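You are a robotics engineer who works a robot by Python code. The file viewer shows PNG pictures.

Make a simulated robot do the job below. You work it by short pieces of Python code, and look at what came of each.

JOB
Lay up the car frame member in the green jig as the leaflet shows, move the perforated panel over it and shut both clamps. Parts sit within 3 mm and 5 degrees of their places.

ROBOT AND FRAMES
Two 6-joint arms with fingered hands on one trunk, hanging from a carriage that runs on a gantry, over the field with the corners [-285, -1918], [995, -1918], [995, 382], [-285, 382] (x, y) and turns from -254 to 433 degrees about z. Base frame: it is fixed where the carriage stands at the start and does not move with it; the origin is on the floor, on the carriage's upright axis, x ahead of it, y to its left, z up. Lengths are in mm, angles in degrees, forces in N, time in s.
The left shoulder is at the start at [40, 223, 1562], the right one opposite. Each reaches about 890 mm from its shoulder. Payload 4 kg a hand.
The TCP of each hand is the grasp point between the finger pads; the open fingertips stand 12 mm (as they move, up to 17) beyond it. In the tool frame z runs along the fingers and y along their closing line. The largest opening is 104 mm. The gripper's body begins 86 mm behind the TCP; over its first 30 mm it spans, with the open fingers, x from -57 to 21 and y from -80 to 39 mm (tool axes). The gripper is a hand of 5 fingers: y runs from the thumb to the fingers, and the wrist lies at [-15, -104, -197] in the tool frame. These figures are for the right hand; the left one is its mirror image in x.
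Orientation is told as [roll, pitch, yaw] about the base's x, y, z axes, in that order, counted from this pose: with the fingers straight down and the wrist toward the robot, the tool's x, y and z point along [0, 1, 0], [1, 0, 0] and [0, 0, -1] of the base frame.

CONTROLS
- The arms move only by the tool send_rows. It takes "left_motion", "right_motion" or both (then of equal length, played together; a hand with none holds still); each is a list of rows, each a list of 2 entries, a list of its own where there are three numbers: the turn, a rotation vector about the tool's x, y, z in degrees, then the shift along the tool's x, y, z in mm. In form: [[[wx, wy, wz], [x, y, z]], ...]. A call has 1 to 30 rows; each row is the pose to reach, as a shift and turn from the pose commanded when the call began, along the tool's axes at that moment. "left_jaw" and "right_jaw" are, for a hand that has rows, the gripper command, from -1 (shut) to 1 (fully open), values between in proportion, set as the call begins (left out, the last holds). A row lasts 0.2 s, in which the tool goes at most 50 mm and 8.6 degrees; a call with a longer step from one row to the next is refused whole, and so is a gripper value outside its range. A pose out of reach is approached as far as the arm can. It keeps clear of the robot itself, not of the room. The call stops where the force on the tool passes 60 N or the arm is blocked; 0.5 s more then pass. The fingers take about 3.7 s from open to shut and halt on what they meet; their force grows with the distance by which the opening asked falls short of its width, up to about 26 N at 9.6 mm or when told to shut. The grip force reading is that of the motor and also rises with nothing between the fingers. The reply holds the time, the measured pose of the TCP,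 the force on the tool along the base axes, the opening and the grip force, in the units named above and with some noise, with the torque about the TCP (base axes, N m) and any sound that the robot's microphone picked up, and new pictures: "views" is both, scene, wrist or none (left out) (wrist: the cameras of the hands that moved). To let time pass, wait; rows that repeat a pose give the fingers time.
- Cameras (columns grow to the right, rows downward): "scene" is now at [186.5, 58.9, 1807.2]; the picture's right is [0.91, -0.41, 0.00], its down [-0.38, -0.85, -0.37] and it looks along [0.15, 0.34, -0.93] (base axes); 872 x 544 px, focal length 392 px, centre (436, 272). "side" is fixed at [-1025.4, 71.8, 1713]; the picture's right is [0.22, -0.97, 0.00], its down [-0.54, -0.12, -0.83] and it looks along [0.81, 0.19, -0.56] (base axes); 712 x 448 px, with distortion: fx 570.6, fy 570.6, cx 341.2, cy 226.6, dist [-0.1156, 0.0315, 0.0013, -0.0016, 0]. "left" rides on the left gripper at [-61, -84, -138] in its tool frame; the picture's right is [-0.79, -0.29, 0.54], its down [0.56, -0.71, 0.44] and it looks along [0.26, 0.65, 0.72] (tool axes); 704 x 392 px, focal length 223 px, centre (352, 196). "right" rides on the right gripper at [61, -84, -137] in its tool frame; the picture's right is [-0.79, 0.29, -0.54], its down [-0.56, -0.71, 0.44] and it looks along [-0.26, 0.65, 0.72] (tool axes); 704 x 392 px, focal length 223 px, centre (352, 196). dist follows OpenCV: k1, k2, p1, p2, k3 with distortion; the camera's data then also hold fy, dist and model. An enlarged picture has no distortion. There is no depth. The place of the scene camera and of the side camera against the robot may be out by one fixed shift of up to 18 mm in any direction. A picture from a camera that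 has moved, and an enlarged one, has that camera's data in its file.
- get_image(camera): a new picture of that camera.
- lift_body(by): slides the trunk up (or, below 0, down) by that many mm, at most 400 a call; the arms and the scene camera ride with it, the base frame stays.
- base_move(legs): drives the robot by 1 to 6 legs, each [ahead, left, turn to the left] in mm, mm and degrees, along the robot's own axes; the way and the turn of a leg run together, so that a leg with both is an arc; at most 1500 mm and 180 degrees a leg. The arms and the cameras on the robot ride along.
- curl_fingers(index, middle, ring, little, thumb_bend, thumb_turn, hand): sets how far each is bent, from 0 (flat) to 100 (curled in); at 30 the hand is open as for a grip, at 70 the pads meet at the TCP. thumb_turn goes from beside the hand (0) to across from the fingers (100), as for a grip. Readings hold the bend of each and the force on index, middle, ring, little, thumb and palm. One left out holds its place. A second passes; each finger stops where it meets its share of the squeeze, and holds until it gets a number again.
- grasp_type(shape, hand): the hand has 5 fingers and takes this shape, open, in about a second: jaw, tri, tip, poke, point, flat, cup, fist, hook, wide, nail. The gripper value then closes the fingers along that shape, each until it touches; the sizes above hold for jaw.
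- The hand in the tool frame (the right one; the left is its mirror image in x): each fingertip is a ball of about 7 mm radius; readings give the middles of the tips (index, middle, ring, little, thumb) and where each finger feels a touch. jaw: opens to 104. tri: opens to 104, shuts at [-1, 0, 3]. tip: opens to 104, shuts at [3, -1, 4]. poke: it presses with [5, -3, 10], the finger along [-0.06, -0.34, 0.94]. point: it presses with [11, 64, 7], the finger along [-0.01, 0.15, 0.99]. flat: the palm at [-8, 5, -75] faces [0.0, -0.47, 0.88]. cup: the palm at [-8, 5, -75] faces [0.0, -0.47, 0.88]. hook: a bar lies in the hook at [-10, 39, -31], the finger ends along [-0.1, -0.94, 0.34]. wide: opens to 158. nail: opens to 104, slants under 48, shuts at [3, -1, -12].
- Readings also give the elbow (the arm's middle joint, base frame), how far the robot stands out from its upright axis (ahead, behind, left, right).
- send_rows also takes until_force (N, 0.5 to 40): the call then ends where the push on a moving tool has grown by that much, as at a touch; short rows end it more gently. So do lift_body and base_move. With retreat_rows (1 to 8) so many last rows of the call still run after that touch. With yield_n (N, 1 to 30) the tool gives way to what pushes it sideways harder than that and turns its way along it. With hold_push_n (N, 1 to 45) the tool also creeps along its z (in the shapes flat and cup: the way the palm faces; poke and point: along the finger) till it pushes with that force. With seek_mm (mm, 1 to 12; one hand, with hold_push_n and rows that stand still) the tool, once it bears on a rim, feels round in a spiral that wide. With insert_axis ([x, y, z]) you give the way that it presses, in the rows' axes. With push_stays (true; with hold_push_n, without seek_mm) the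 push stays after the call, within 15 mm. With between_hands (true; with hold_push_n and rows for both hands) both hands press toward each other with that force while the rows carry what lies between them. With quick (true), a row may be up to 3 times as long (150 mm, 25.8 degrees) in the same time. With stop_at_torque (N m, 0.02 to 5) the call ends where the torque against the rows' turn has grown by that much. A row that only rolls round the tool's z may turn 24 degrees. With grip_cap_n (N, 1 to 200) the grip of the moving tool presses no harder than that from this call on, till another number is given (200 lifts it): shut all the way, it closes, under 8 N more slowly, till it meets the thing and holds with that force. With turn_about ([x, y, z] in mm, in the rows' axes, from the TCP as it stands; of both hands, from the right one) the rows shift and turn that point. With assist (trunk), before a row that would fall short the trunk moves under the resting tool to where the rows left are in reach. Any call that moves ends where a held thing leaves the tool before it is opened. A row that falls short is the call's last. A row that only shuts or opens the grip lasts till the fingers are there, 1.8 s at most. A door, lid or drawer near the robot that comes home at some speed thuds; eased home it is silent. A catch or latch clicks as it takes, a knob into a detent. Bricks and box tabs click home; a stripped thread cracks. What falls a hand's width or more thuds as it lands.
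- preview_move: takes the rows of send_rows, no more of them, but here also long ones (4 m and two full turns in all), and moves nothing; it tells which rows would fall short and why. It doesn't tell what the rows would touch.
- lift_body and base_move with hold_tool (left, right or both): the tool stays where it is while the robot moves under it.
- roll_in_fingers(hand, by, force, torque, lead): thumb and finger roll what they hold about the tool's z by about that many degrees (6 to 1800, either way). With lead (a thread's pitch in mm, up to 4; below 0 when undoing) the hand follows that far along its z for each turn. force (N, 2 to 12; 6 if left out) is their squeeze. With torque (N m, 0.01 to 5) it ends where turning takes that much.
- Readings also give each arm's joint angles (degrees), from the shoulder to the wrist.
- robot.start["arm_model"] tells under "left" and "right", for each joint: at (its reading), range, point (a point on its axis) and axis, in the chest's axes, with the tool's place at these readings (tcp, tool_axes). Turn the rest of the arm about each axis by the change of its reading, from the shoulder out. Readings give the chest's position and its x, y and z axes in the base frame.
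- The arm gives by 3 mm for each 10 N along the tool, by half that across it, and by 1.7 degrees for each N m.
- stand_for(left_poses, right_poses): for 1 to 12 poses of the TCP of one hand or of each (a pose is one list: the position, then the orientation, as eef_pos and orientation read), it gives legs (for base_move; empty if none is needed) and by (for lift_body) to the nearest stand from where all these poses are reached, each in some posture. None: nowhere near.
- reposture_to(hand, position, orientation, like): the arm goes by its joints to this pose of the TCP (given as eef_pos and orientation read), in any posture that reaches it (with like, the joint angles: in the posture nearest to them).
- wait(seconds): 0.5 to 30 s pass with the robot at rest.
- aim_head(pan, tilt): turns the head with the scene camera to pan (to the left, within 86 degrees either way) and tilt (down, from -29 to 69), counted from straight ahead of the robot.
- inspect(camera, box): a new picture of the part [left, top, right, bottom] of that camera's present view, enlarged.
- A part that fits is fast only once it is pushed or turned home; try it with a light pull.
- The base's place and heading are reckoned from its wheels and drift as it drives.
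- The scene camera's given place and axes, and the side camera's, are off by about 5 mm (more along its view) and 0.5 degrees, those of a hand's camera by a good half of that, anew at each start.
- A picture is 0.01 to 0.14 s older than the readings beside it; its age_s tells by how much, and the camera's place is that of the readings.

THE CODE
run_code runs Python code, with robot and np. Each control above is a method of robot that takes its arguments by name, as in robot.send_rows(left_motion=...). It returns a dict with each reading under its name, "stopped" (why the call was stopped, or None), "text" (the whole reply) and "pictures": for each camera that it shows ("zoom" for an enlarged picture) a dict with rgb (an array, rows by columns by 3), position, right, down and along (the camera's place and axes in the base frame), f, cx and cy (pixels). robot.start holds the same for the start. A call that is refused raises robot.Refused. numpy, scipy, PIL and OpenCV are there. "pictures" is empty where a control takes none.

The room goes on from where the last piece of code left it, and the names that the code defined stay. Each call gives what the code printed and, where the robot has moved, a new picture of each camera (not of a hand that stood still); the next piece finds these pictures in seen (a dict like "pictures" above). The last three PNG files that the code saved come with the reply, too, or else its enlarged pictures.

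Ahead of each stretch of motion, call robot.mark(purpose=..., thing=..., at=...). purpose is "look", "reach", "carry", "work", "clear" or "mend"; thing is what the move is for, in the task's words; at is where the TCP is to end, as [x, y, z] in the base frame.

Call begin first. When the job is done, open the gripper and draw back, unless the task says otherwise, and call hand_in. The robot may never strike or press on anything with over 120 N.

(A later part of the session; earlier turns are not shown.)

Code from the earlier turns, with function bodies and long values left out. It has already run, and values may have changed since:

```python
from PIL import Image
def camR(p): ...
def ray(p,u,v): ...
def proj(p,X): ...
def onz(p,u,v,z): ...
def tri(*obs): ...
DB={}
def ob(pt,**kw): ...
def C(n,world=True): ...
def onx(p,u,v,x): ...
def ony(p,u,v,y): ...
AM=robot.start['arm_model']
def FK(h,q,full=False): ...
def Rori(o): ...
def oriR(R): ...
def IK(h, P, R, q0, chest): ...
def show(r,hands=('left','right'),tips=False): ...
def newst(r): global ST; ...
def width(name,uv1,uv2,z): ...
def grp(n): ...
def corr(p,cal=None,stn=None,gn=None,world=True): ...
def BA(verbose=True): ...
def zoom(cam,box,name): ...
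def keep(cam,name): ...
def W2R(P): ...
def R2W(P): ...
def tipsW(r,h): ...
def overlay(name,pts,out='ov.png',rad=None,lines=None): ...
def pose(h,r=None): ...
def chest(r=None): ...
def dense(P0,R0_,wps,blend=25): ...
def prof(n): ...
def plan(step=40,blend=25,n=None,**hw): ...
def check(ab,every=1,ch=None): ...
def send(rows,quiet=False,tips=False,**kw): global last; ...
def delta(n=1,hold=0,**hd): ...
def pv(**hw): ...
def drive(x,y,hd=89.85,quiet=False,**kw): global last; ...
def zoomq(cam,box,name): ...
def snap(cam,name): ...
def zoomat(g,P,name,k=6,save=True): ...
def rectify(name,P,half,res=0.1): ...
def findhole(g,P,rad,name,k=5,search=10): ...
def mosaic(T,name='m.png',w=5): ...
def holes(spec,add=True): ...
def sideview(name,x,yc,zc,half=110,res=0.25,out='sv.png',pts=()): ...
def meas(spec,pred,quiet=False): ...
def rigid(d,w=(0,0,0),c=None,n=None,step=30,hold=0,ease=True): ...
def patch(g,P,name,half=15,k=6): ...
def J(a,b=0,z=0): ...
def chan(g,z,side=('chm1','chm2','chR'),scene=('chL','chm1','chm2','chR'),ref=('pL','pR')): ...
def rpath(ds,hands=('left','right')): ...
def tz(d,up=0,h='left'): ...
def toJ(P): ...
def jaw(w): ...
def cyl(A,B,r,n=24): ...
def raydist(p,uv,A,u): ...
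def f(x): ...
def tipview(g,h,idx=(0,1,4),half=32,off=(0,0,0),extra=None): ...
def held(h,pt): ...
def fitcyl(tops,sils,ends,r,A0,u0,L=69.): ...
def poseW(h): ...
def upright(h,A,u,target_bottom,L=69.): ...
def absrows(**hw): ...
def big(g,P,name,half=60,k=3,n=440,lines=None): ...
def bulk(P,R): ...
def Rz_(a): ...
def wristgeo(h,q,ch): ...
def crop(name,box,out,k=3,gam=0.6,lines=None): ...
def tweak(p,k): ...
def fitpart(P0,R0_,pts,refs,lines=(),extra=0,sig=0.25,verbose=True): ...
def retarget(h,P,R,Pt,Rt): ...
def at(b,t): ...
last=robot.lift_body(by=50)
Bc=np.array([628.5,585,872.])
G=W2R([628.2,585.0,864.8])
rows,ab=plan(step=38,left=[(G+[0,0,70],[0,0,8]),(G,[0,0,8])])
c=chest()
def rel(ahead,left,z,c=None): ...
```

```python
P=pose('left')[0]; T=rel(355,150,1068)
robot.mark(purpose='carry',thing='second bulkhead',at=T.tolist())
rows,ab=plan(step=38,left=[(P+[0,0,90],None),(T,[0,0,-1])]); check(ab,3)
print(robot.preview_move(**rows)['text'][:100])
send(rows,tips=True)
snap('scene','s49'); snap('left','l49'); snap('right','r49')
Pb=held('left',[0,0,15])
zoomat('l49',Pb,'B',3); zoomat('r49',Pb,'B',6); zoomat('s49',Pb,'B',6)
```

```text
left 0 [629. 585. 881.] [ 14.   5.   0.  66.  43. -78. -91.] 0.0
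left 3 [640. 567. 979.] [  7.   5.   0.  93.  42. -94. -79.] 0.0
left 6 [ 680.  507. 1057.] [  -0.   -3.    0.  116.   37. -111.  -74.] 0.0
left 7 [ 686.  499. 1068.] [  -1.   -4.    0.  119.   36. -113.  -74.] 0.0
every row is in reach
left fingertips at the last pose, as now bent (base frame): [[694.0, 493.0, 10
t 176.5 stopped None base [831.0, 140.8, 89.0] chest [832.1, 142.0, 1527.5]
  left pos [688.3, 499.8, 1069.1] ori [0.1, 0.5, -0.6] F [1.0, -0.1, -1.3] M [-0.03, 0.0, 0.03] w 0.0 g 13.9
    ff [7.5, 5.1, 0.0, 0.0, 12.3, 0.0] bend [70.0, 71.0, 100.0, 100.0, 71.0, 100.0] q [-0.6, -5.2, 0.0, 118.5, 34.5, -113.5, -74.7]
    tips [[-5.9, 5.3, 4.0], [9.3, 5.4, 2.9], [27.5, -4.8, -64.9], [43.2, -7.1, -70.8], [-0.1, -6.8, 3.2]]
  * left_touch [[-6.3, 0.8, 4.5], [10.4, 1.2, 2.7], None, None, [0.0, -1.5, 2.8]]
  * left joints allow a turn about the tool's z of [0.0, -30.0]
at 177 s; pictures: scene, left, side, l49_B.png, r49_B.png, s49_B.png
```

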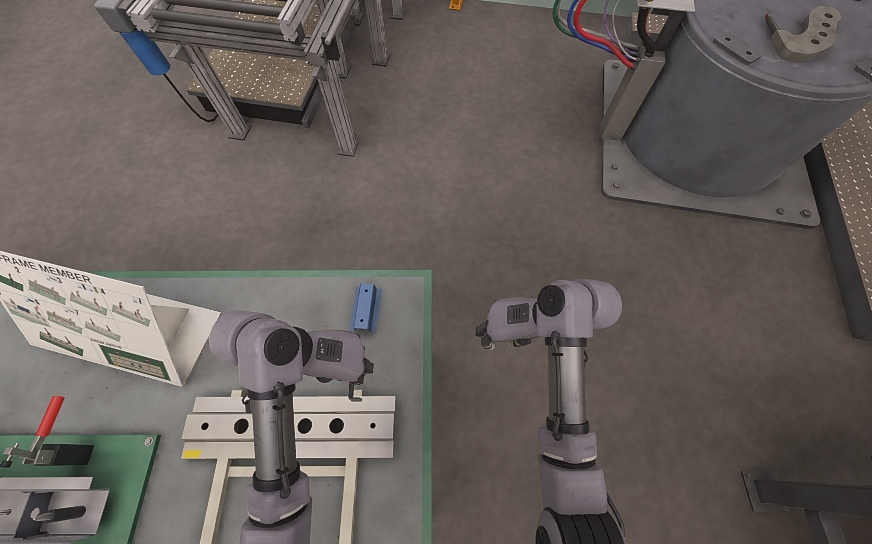

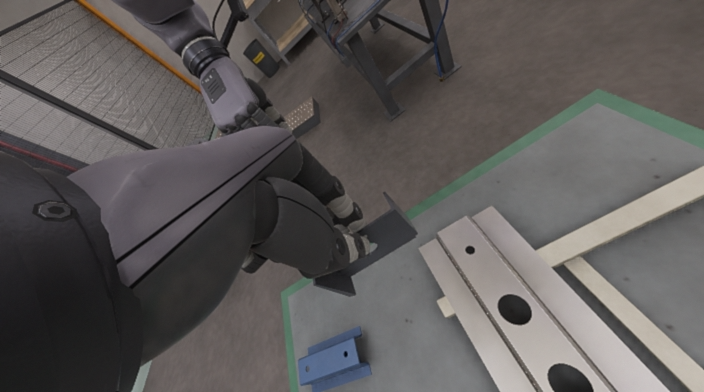

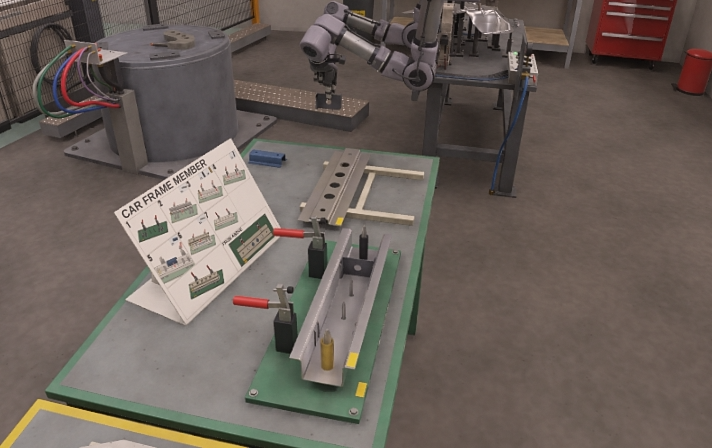

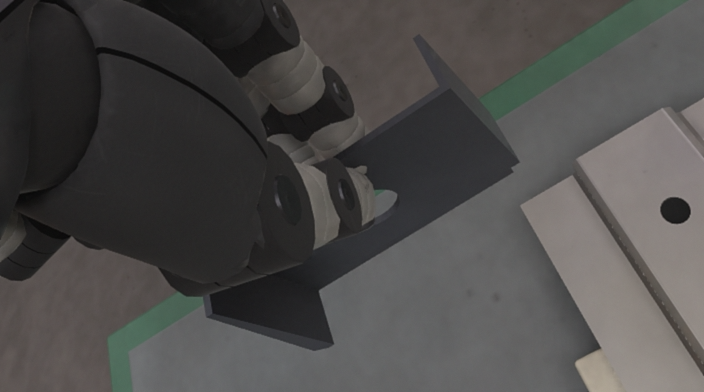

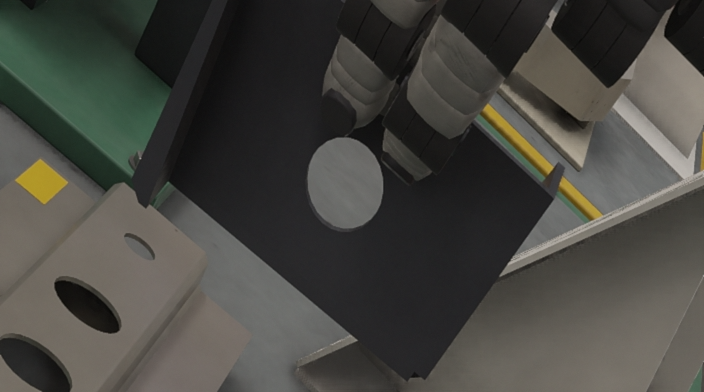

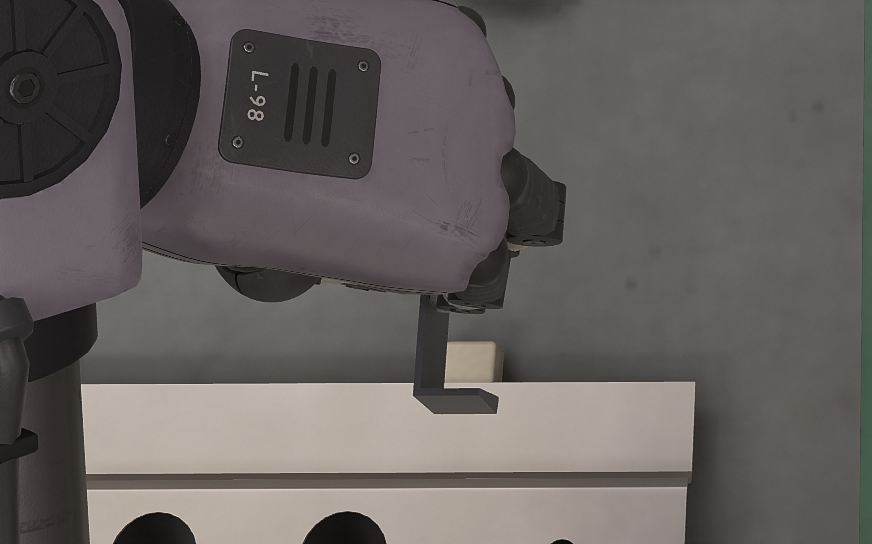

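```python
Hc=np.array([658.4,715.2,852.])
zoomat('s49',Hc-[0,0,12],'H',6)
robot.mark(purpose='reach',thing='blue hat section',at=[658.4,715.2,847])
drive(530,252,90)
snap('scene','s50'); snap('left','l50'); snap('right','r50'); snap('side','d50')
zoomat('s50',Hc-[0,0,12],'H',6); zoomat('r50',Hc-[0,0,12],'H',3)
```

```text
t 178.8 stopped None base [529.5, 251.1, 90.3] chest [529.7, 247.0, 1528.1]
  left pos [381.2, 604.3, 1067.8] ori [-0.1, 0.4, 0.3] F [0.3, -0.1, -0.8] M [-0.02, 0.0, 0.01] w 0.0 g 14.0
    ff [7.4, 5.1, 0.0, 0.1, 12.5, 0.0] bend [70.0, 71.0, 100.0, 100.0, 71.0, 100.0] q [-0.5, -5.1, 0.0, 118.4, 34.7, -113.5, -74.6]
  right pos [659.2, 679.5, 1025.1] ori [0.1, 0.3, 175.9] F [-0.7, 0.2, 0.3] M [-0.01, -0.05, -0.01] w 21.7 g 0.0
    ff [0.0, 0.0, 0.0, 0.0, 0.0, 0.0] bend [61.0, 61.0, 95.0, 96.0, 62.0, 100.0] q [9.2, -6.3, 0.0, 98.3, 31.2, -101.9, -76.7]
  * left_touch [[-6.2, 1.2, 3.9], [10.3, 1.3, 3.4], None, None, [0.4, -0.6, 2.0]]
at 179 s; pictures: scene, right, left, side, s49_H.png, s50_H.png, r50_H.png
```

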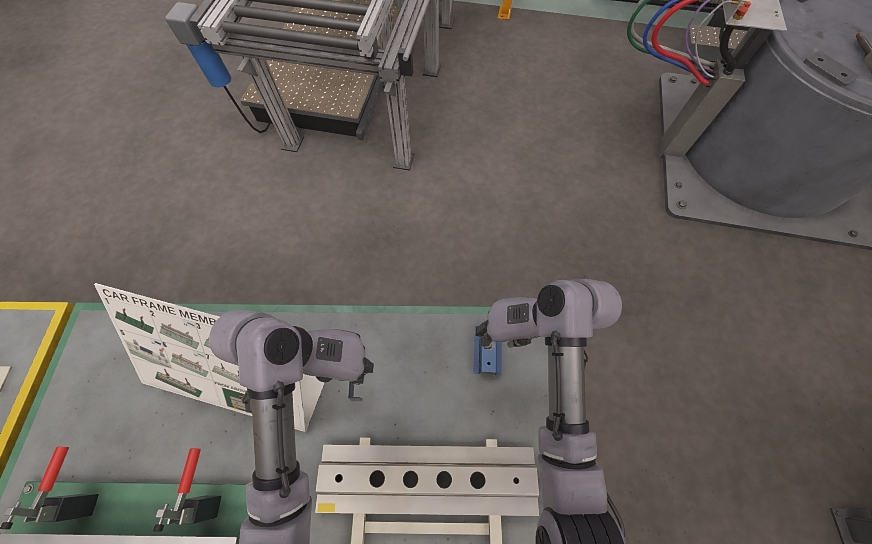

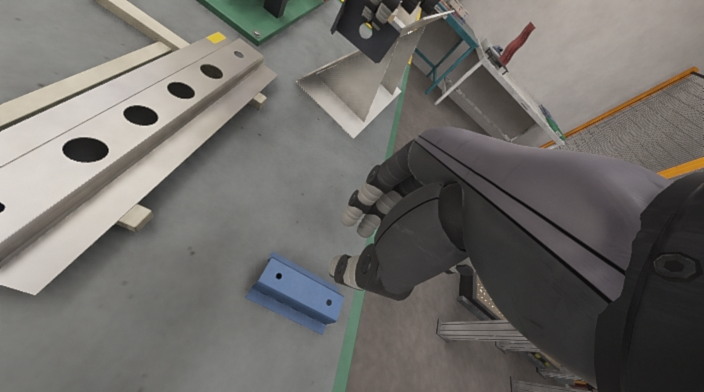

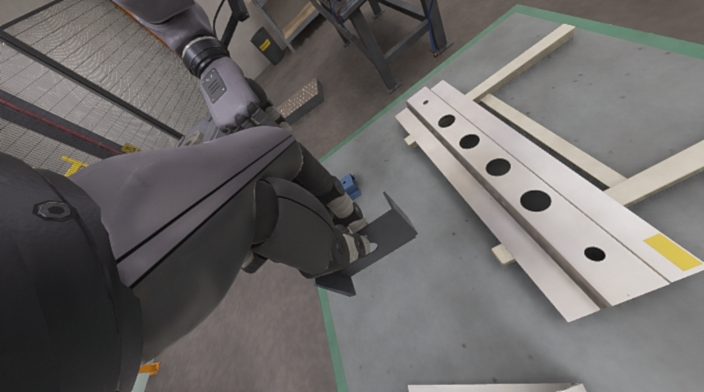

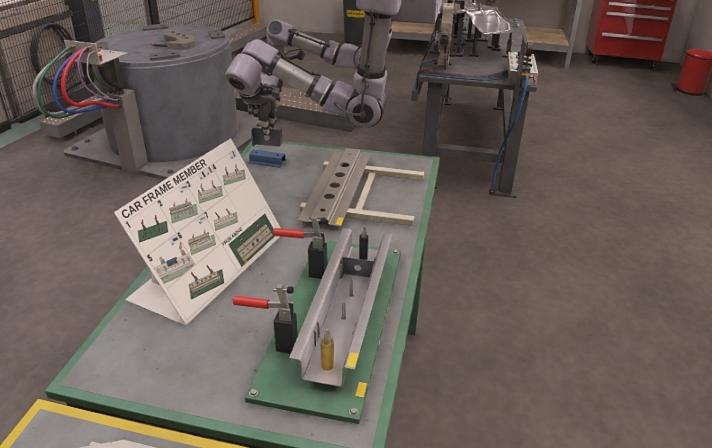

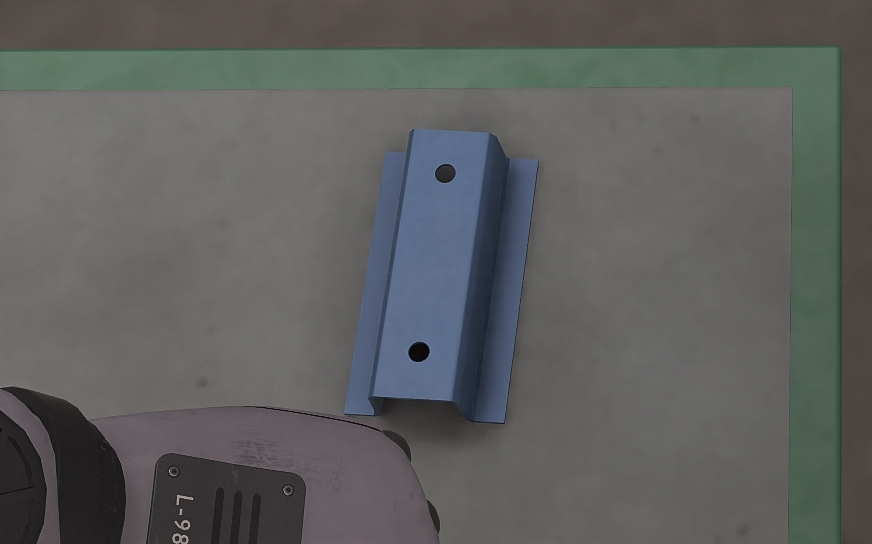

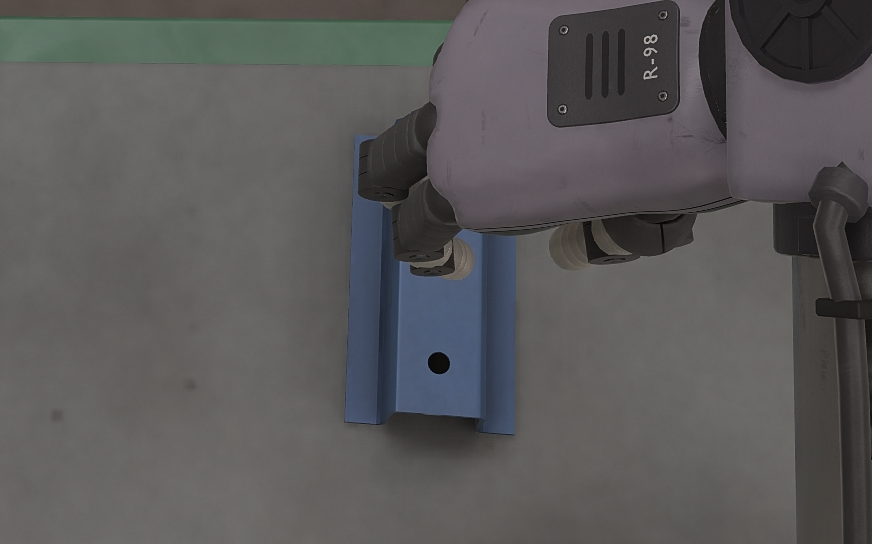

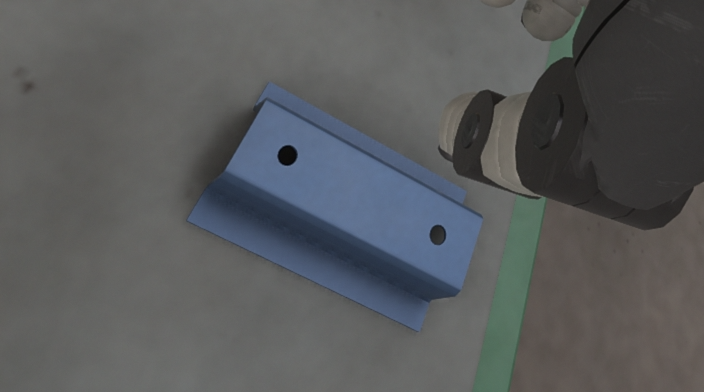

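```python
s9,s0,r0,s5=C('s49_H'),C('s50_H'),C('r50_H'),C('s45_parts')
print('F',tri((s9,418.7,351.7),(s0,438.7,363),(r0,287.5,155.3),(s5,428.3,237.7)), onz(s9,418.7,351.7,852.5),onz(s0,438.7,363,852.5),onz(r0,287.5,155.3,852.5))
print('B',tri((s9,445.2,173.2),(r0,437.5,235),(s5,396,101.5)), onz(s9,445.2,173.2,852.5),onz(r0,437.5,235,852.5))
RH=Rz_(86.2)
for nm,p,uv,z in(('flFL',s9,(344.5,413.5),824.5),('flFR',s9,(504,421.5),824.5),('flBL',s9,(385.5,152.5),824.5),('flBR',s9,(538,160),824.5),('topFL',s9,(373.5,395.5),852.5),('topFR',s9,(451,399.5),852.5),('topBL',s9,(414,128.5),852.5),('topBR',s9,(489,132),852.5),('wallR',s9,(473,419.5),824.5),('wallR',s9,(508.5,158),824.5),('wallL',s0,(377,423),824.5),('wallL',s5,(360,299),824.5),('wallL',s5,(317,98.5),824.5),('flFR',r0,(187.5,219.5),824.5),('flBR',r0,(420,331),824.5),('flFL',r0,(268.5,82),824.5),('wallR',r0,(209,184),824.5),('wallR',r0,(431,300),824.5)):
    print(nm,(RH.T@(onz(p,*uv,z)-Hc)).round(1))
zoom('scene',[473,355,505,381],'s50_Hend')
zoomat('l50',Hc+[0,-60,-12],'H',6)
```

```text
F (array([656.43, 676.44, 851.6 ]), [0.5, 0.5, 1.1, 0.2]) [656.33 675.66 852.5 ] [656.17 675.74 852.5 ] [656.87 677.35 852.5 ]
B (array([661.73, 756.4 , 851.67]), [0.7, 0.8, 0.2]) [661.53 755.49 852.5 ] [662.22 756.83 852.5 ]
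flFL [-59.7  33.  -27.5]
flFR [-59.  -34.6 -27.5]
flBL [ 59.9  33.6 -27.5]
flBR [ 60.4 -34.3 -27.5]
topFL [-59.4  15.3   0.5]
topFR [-59.1 -16.7   0.5]
topBL [60.3 15.9  0.5]
topBR [ 60.7 -16.7   0.5]
wallR [-59.  -21.4 -27.5]
wallR [ 60.6 -21.2 -27.5]
wallL [-59.2  20.6 -27.5]
wallL [-58.7  19.4 -27.5]
wallL [ 61.   19.2 -27.5]
flFR [-57.6 -34.4 -27.5]
flBR [ 62.  -34.3 -27.5]
flFL [-58.   32.6 -27.5]
wallR [-57.5 -18.8 -27.5]
wallR [ 62.3 -20.7 -27.5]
at 179 s; pictures: s50_Hend.png, l50_H.png
```

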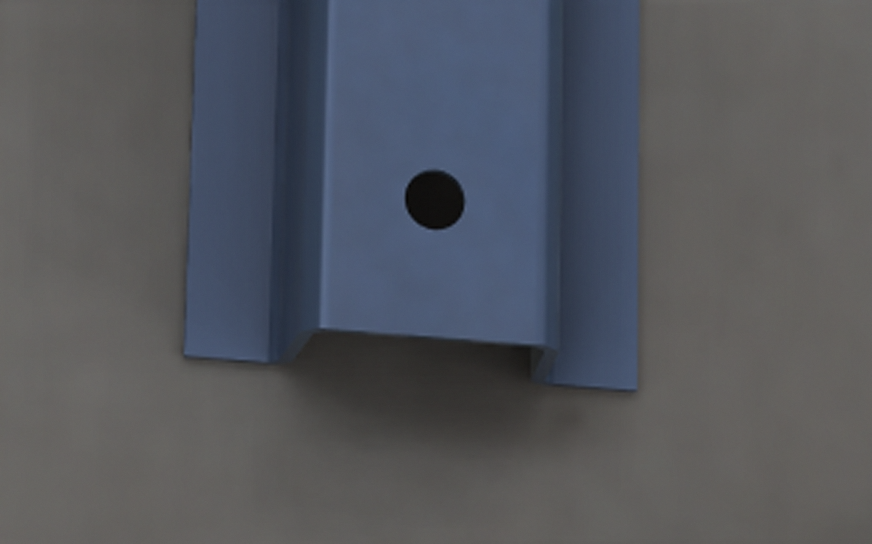

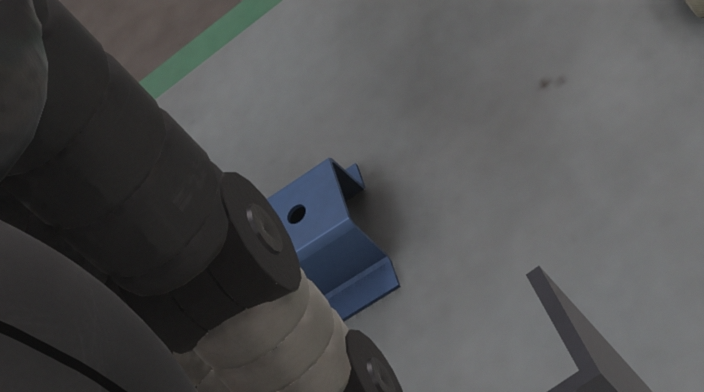

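```python
print([k for k in DB if k[0]=='d'])
Pr=held('right',[0,0,-20])
zoomat('r50',Pr,'fing',2.2); zoomat('s50',Pr,'fing',6); zoomat('l50',held('left',[0,0,-20]),'fing',2.2)
print(last['right_fingertips'])
```

```text
['d0_clampL', 'd0_clampR', 'd0_ends', 'd0_small', 'd0_far', 'd0_near', 'd0', 'd1_hand', 'd3', 'd3_hand', 'd3_rh', 'd3_lh', 'd4', 'd4_rh', 'd4_lh', 'd5', 'd5_lh', 'd6', 'd6_lh', 'd7', 'd7_lh', 'd10', 'd10_boltFL', 'd10_boltBL', 'd10_chm1', 'd10_chm2', 'd10_chR', 'd11', 'd11_chm1', 'd11_chm2', 'd11_chR', 'd12', 'd12_chm1', 'd12_chm2', 'd13', 'd13_chm1', 'd13_chm2', 'd13_ch', 'd14', 'd14_black', 'd15', 'd15_tv', 'd19', 'd20', 'd20_b', 'd22', 'd25', 'd26', 'd26_gold', 'd26_tv', 'd27', 'd27_gold', 'd27_tv', 'd28', 'd28_tv', 'd29', 'd29_tv', 'd31', 'd31_G', 'd31_w', 'd33', 'd35', 'd35_b', 'd36', 'd37', 'd37_A', 'd45', 'd46', 'd47', 'd50']
[[6.2, 19.1, 4.3], [-10.0, 18.8, 4.4], [-25.5, -6.9, -55.1], [-42.1, -9.8, -61.3], [0.0, -20.5, 2.8]]
at 179 s; pictures: r50_fing.png, s50_fing.png, l50_fing.png
```

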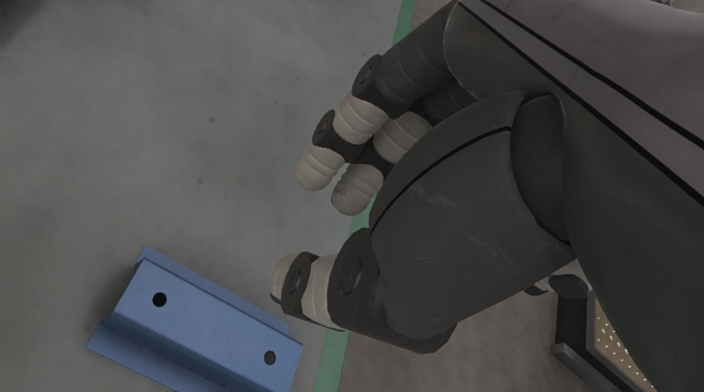

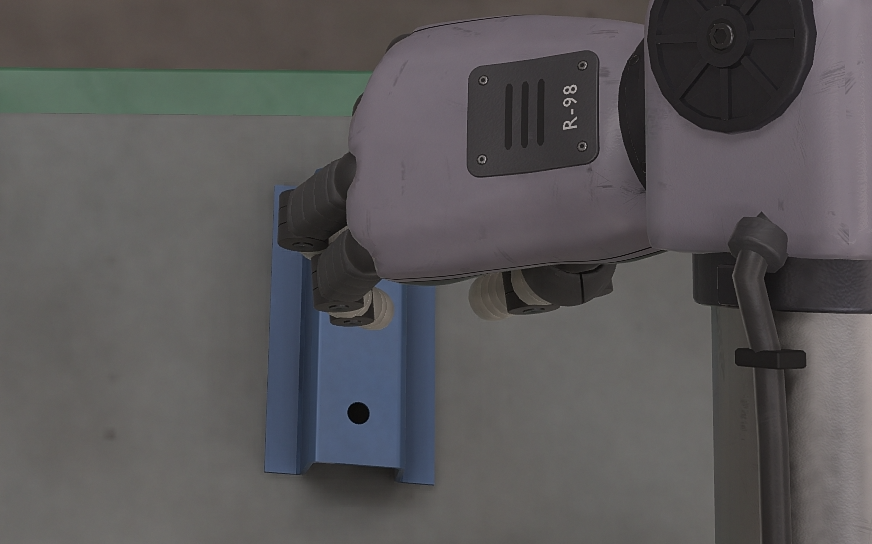

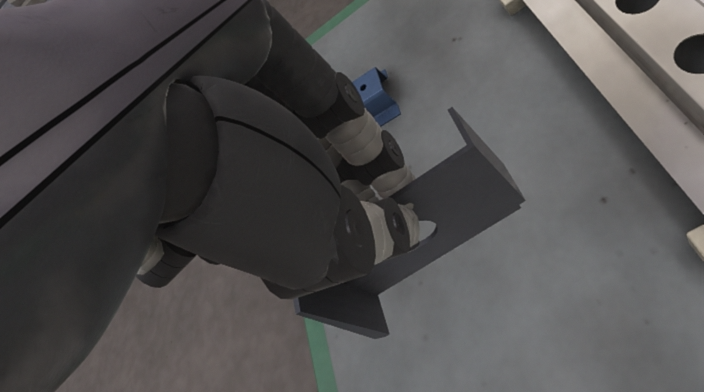

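```python
rf,sf=C('r50_fing'),C('s50_fing'); Pw,Rw=poseW('right')
for nm,a,b in(('index DIP',(322,128),(349,323)),('index PIP',(366,74),(343,307)),('thumb IP',(297,277),(535,310)),('thumb MCP',(350,274),(575,303))):
    X,e=tri((rf,*a),(sf,*b)); print(nm,(Rw.T@(X-Pw)).round(1),e)
for k in('d3_rh','d4_lh','d3_lh'): Image.fromarray(DB[k]['rgb']).save(k+'_old.png')
```

```text
index DIP [14.6 26.  -8.5] [1.2, 1.2]
index PIP [ 17.4  30.9 -36.2] [0.9, 0.9]
thumb IP [  9.  -31.7 -19.6] [0.8, 0.8]
thumb MCP [ 12.8 -39.1 -49.8] [2.2, 2.2]
at 179 s; pictures: d3_rh_old.png, d4_lh_old.png, d3_lh_old.png
```

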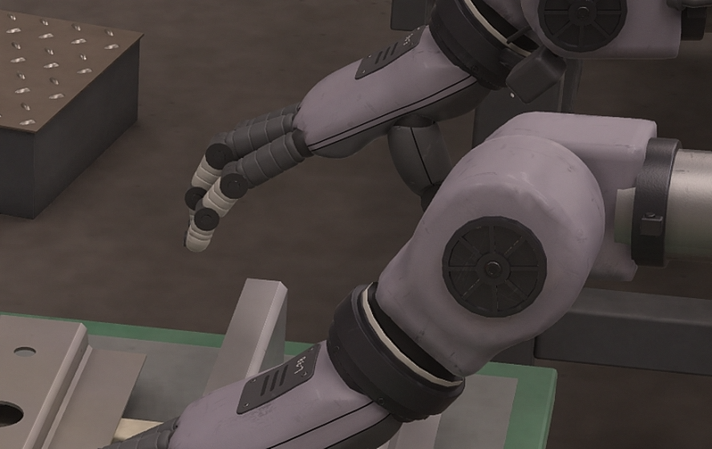

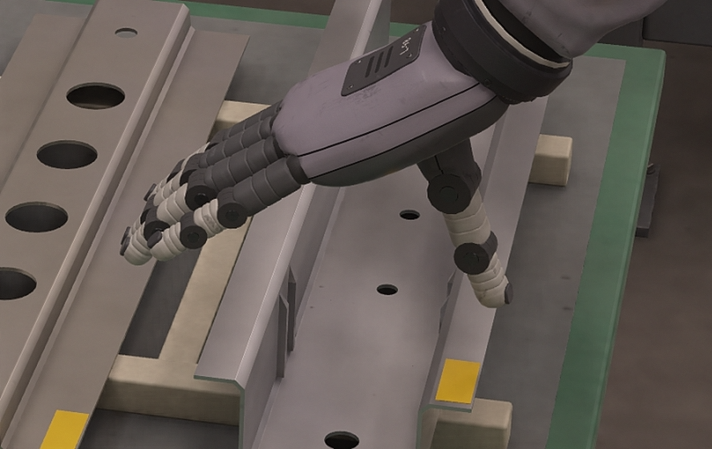

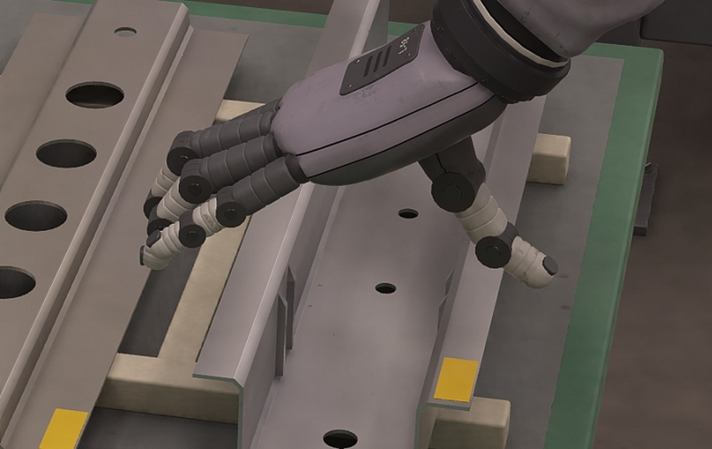

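```python
Hc=np.array([658.6,715.2,852.])
G=W2R([658.6,715.0,848.3])
rows,ab=plan(step=38,right=[(G+[0,0,60],[0,0,176.2]),(G,[0,0,176.2])]); check(ab,3)
print(robot.preview_move(**rows)['text'][:100])
send(rows,tips=True,right_jaw=jaw(54),grip_cap_n=14)
snap('scene','s51'); snap('left','l51'); snap('side','d51'); snap('right','r51')
zoomat('r51',Hc,'H',2); zoomat('s51',Hc,'H',6); zoomat('d51',Hc,'H',6)
```

```text
right 0 [ 659.  683. 1012.] [  10.   -6.    0.   95.   31. -100.  -78.] 0.0
right 3 [659. 711. 922.] [ 16.  -4.   0.  70.  33. -84. -88.] 0.0
right 6 [659. 715. 848.] [ 26.  -3.   0.  41.  37. -68. -99.] 0.0
every row is in reach
right fingertips at the last pose, as now bent (base frame): [[640.0, 710.0, 8
t 180.6 stopped None base [529.0, 251.2, 90.3] chest [529.3, 247.1, 1528.1]
  right pos [656.8, 713.6, 848.4] ori [0.1, 0.1, 176.1] F [-0.1, 0.0, 0.7] M [0.0, 0.02, 0.0] w 50.4 g 0.1
    ff [0.1, 0.0, 0.0, 0.0, 0.1, 0.1] bend [49.0, 49.0, 95.0, 96.0, 51.0, 100.0] q [25.0, -3.6, 0.0, 42.3, 36.6, -68.0, -98.6]
    tips [[9.1, 33.4, 4.5], [-10.2, 34.2, 4.1], [-25.5, -6.9, -55.1], [-42.1, -9.8, -61.3], [-1.0, -34.1, 2.7]]
  * left_touch [[-5.9, 0.8, 4.1], [10.3, 1.0, 3.1], None, None, [-0.3, -1.3, 3.0]]
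  * right joints allow a turn about the tool's z of [60.0, -10.0]
at 181 s; pictures: scene, right, side, r51_H.png, s51_H.png, d51_H.png
```

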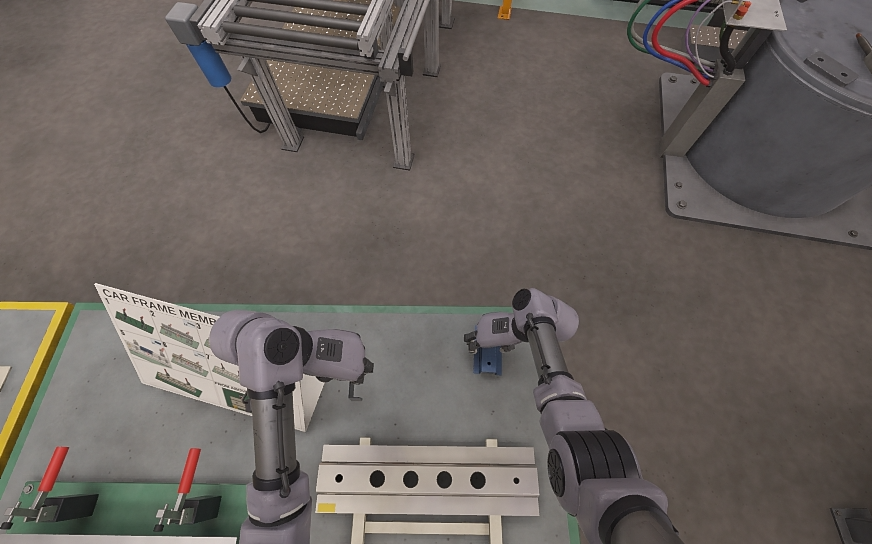

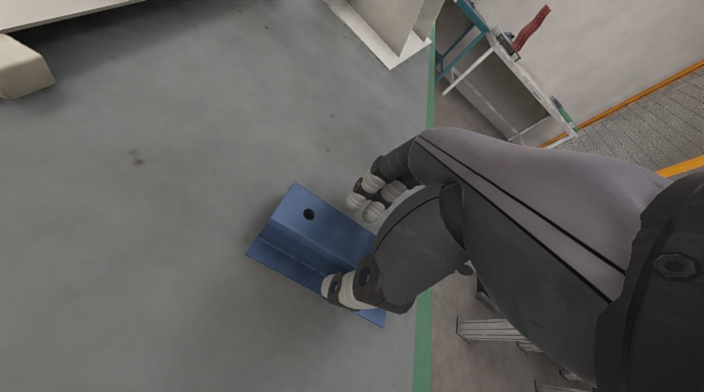

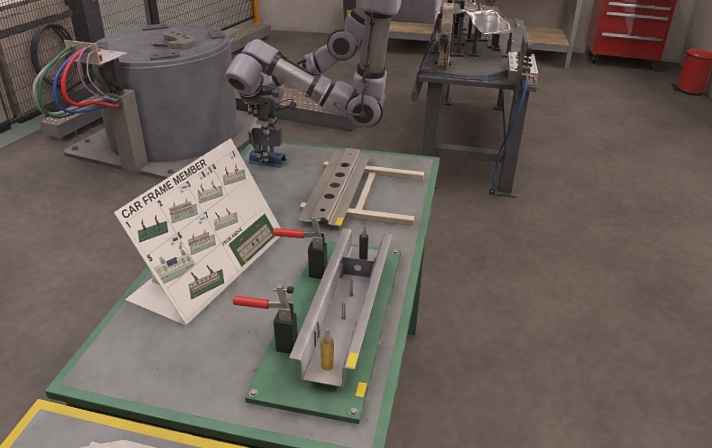

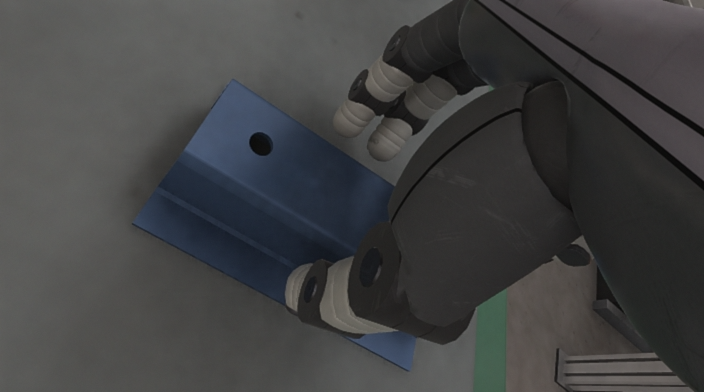

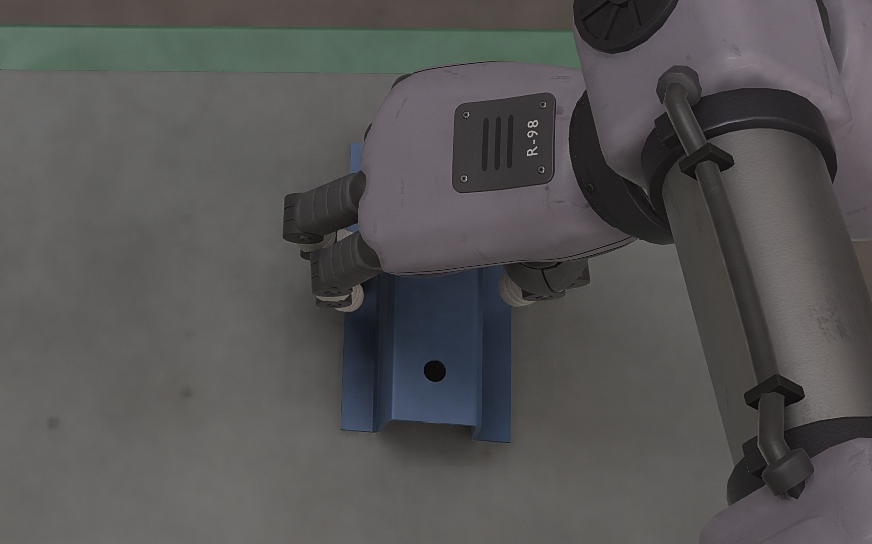

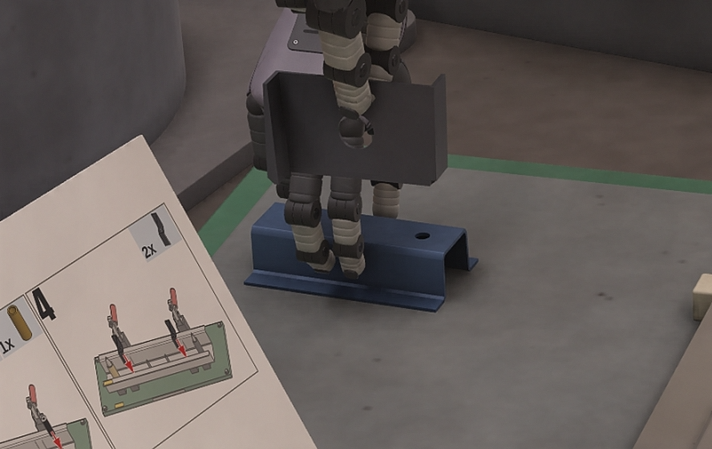

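```python
send(delta(n=1,hold=4,right=[2.0,0.8,-0.6]),tips=True,right_jaw=-1,grip_cap_n=14)
snap('scene','s52'); snap('side','d52'); snap('right','r52')
zoomat('r52',Hc,'H',2); zoomat('s52',Hc,'H',6); zoomat('d52',Hc,'H',6)
```

```text
t 182.0 stopped None base [529.0, 251.3, 90.3] chest [529.3, 247.1, 1528.1]
  right pos [660.1, 714.5, 846.0] ori [0.0, 0.1, 176.1] F [-1.1, 0.8, 0.7] M [-0.01, -0.01, -0.03] w 32.6 g 14.0
    ff [7.1, 6.8, 0.0, 0.0, 13.9, 0.0] bend [56.0, 56.0, 98.0, 99.0, 59.0, 100.0] q [25.7, -3.3, 0.0, 41.0, 37.1, -67.6, -99.3]
    tips [[7.6, 24.9, 5.0], [-10.1, 24.9, 3.1], [-25.3, -7.1, -58.8], [-41.5, -10.1, -65.2], [0.1, -23.5, 2.5]]
  * left_mean force [0.17, 0.07, -0.97]
  * left_touch [[-6.4, -0.1, 3.9], [9.9, -0.6, 3.3], None, None, [-0.2, -0.9, 3.6]]
  * right_mean force [-0.22, -0.07, 0.1]
  * right_touch [[8.4, 20.2, 4.2], [-10.3, 19.4, 4.5], None, None, [-0.1, -17.7, 3.1]]
  * right joints allow a turn about the tool's z of [60.0, -10.0]
at 182 s; pictures: scene, right, side, r52_H.png, s52_H.png, d52_H.png
```

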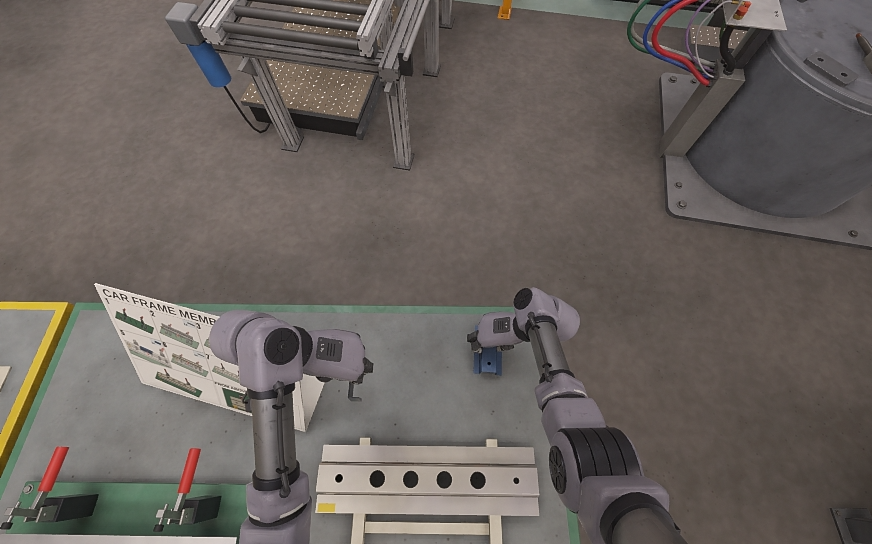

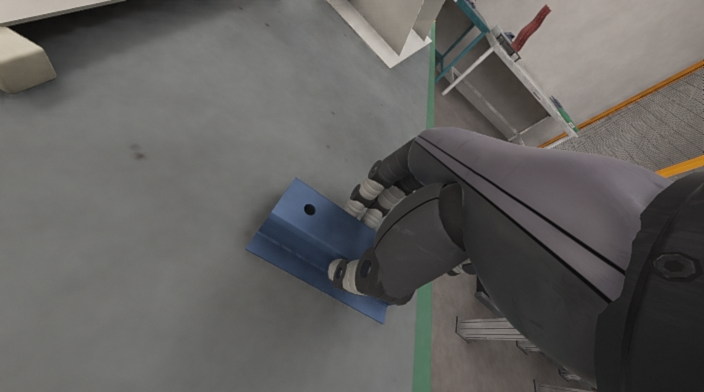

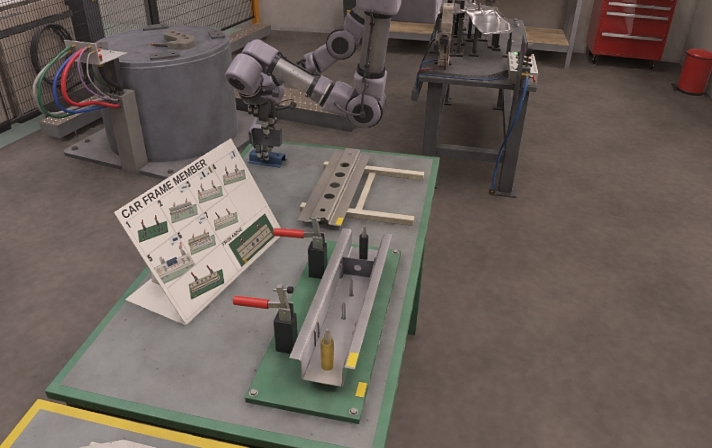

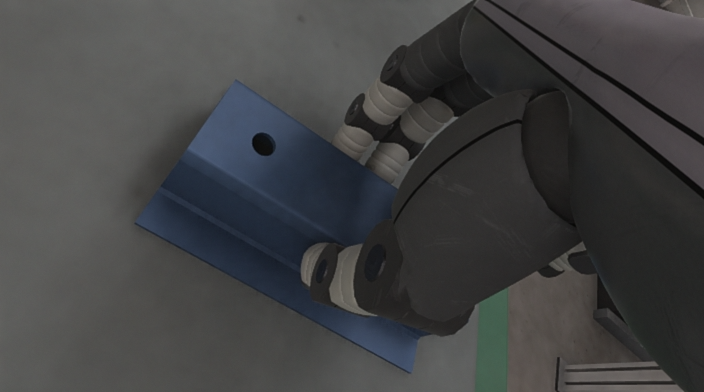

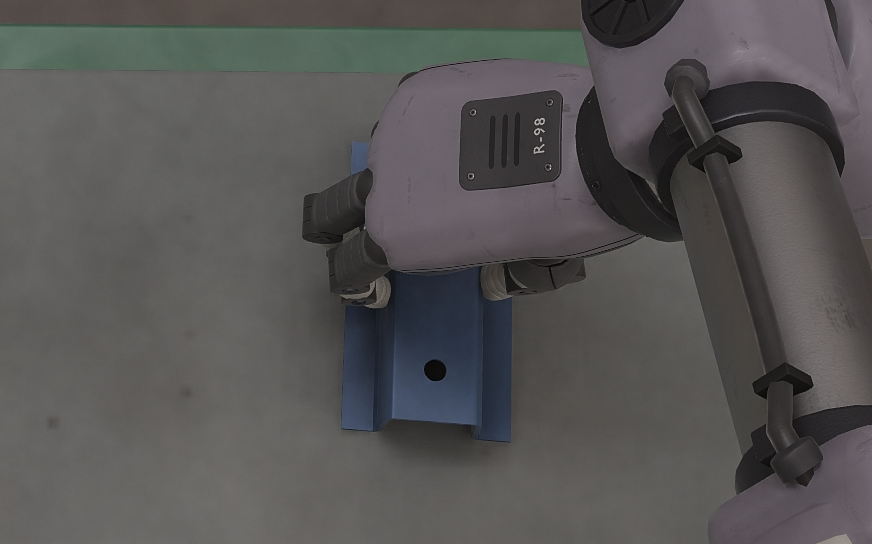

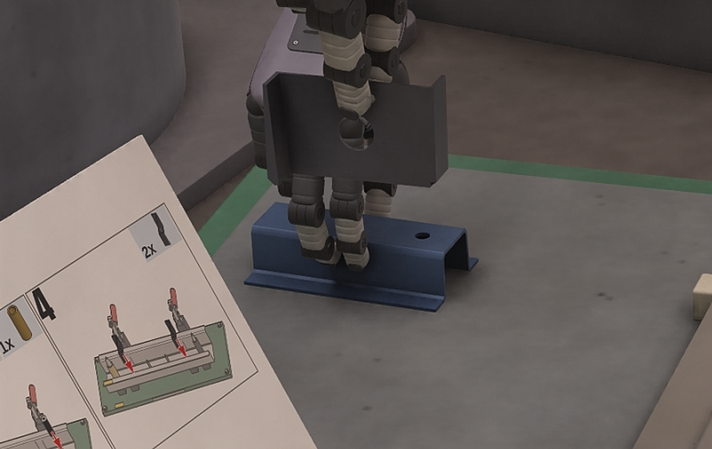

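```python
Pw,Rw=poseW('right'); H_tool=(Rw.T@(Hc-Pw),Rw.T@RH)
P=pose('right')[0]; T=rel(440,-140,1052)
robot.mark(purpose='carry',thing='blue hat section',at=T.tolist())
rows,ab=plan(step=38,right=[(P+[0,0,70],None),(T,None)]); check(ab,3)
print(robot.preview_move(**rows)['text'][:30])
send(rows,tips=True)
snap('scene','s53'); snap('side','d53'); snap('right','r53')
Hh=held('right',H_tool[0])
zoomat('r53',Hh,'H',2); zoomat('s53',Hh,'H',6); zoomat('d53',Hh,'H',6)
```

```text
right 0 [660. 714. 859.] [ 23.  -3.   0.  47.  36. -71. -97.] 0.0
right 3 [662. 708. 950.] [ 15.  -4.   0.  77.  33. -89. -85.] 0.0
right 6 [ 667.  690. 1039.] [  11.   -5.    0.   98.   33. -104.  -75.] 0.0
right 7 [ 667.  688. 1052.] [  11.   -5.    0.  101.   33. -106.  -74.] 0.0
every row is in reach
right fi
t 184.0 stopped None base [529.0, 251.3, 90.3] chest [529.3, 247.1, 1528.1]
  right pos [667.7, 691.4, 1051.8] ori [0.0, 0.2, 176.1] F [-0.6, 0.4, -2.9] M [0.04, 0.0, -0.01] w 31.9 g 14.1
    ff [6.7, 7.3, 0.0, 0.0, 13.9, 0.1] bend [56.0, 56.0, 100.0, 100.0, 59.0, 100.0] q [11.5, -4.8, 0.0, 100.8, 33.4, -105.6, -73.8]
    tips [[7.6, 24.9, 5.0], [-10.1, 24.9, 3.1], [-27.2, -4.7, -66.2], [-43.5, -8.2, -70.2], [0.1, -23.5, 2.5]]
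  * left_touch [[-5.9, 1.4, 3.7], [10.9, -0.2, 2.7], None, None, [-0.3, -1.3, 3.1]]
  * right_touch [[7.9, 20.3, 3.5], [-10.7, 19.9, 4.1], None, None, [-0.5, -17.9, 3.4]]
  * right joints allow a turn about the tool's z of [30.0, -20.0]
at 184 s; pictures: scene, right, side, r53_H.png, s53_H.png, d53_H.png
```

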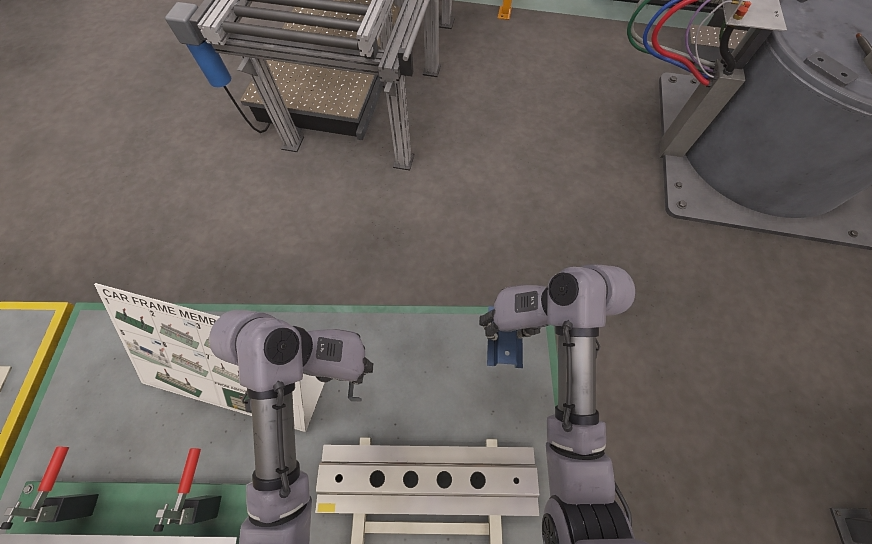

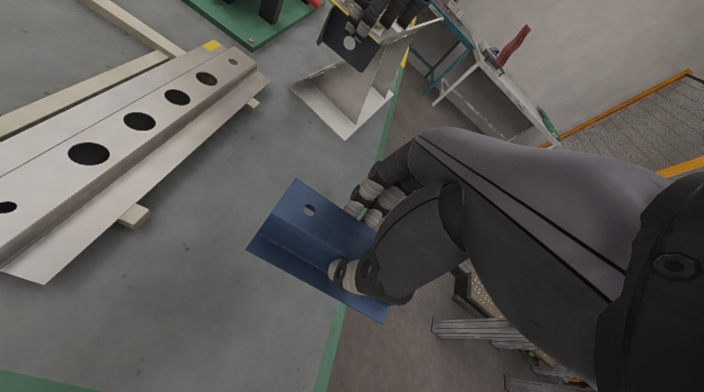

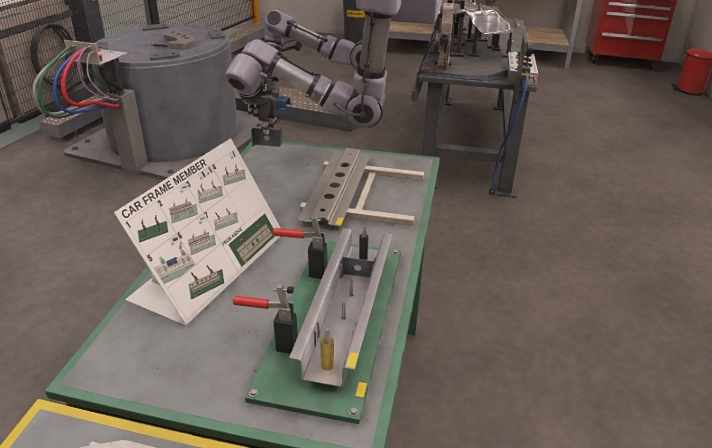

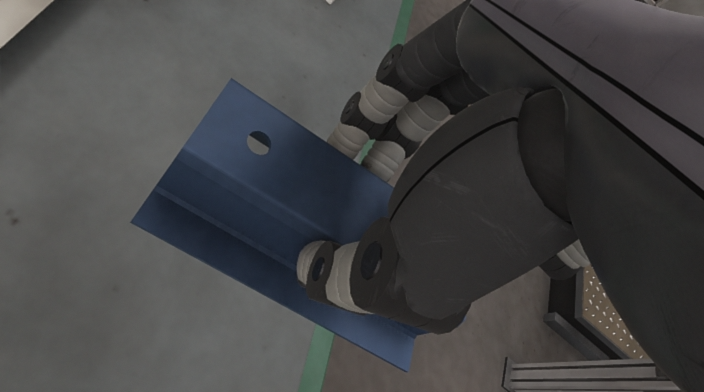

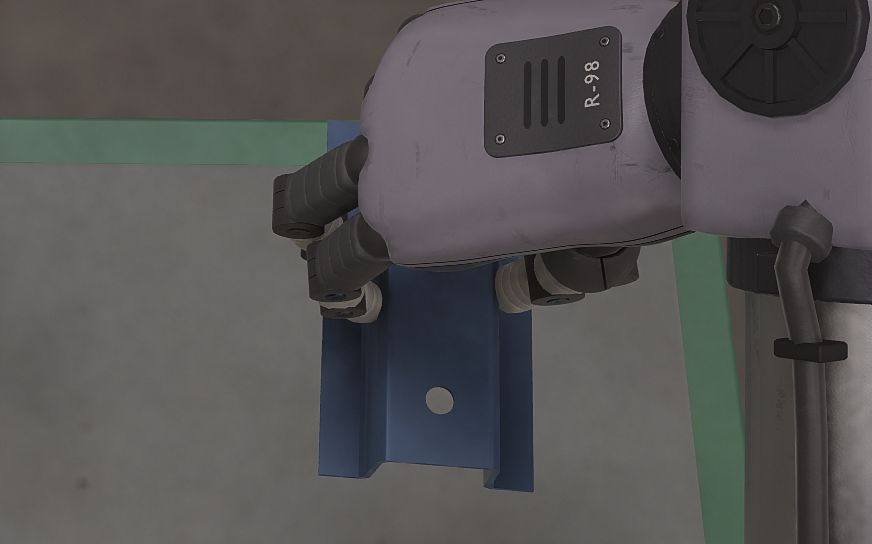

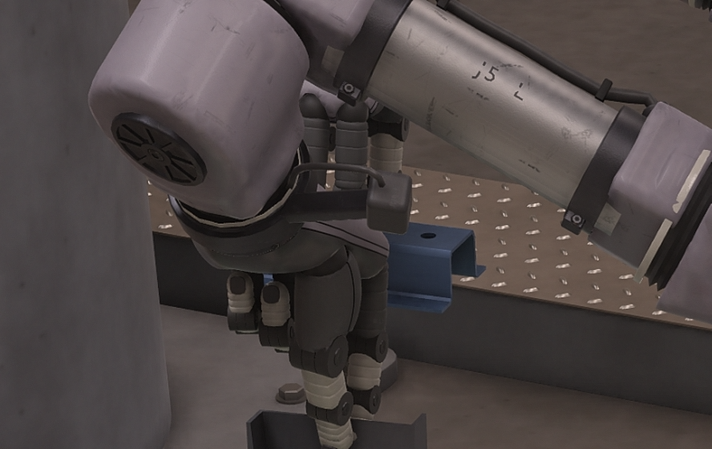

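```python
robot.mark(purpose='carry',thing='second bulkhead',at=J(-115.7,0,906).tolist())
drive(-40,-145,90)
snap('scene','s54'); snap('left','l54'); snap('right','r54'); snap('side','d54')
Pb=held('left',[0,0,15])
zoomat('l54',Pb,'B',3); zoomat('d54',Pb,'B',6); zoomat('s54',Pb,'B',6)
```

```text
t 187.8 stopped None base [-19.6, -142.3, 90.1] chest [-19.7, -140.2, 1527.9]
  left pos [-168.0, 215.3, 1068.8] ori [0.1, 0.5, 0.1] F [-0.9, 0.1, -1.3] M [-0.02, 0.03, -0.01] w 0.0 g 13.8
    ff [8.6, 4.2, 0.0, 0.0, 12.7, 0.0] bend [70.0, 71.0, 100.0, 100.0, 71.0, 100.0] q [-0.5, -5.1, 0.0, 118.4, 34.7, -113.5, -74.6]
  right pos [120.0, 302.1, 1052.6] ori [0.0, 0.1, 175.8] F [0.2, 0.3, -2.8] M [-0.01, 0.0, -0.04] w 31.9 g 14.2
    ff [6.7, 7.3, 0.0, 0.0, 14.1, 0.0] bend [56.0, 56.0, 100.0, 100.0, 59.0, 100.0] q [11.6, -4.8, 0.0, 100.6, 33.4, -105.6, -73.8]
  * left_touch [[-5.6, -0.1, 4.1], [11.3, -0.4, 2.3], None, None, [-0.2, -2.1, 3.7]]
  * right_touch [[7.2, 19.6, 4.3], [-9.9, 20.0, 3.9], None, None, [-0.3, -18.2, 2.9]]
at 188 s; pictures: scene, right, left, side, l54_B.png, d54_B.png, s54_B.png
```

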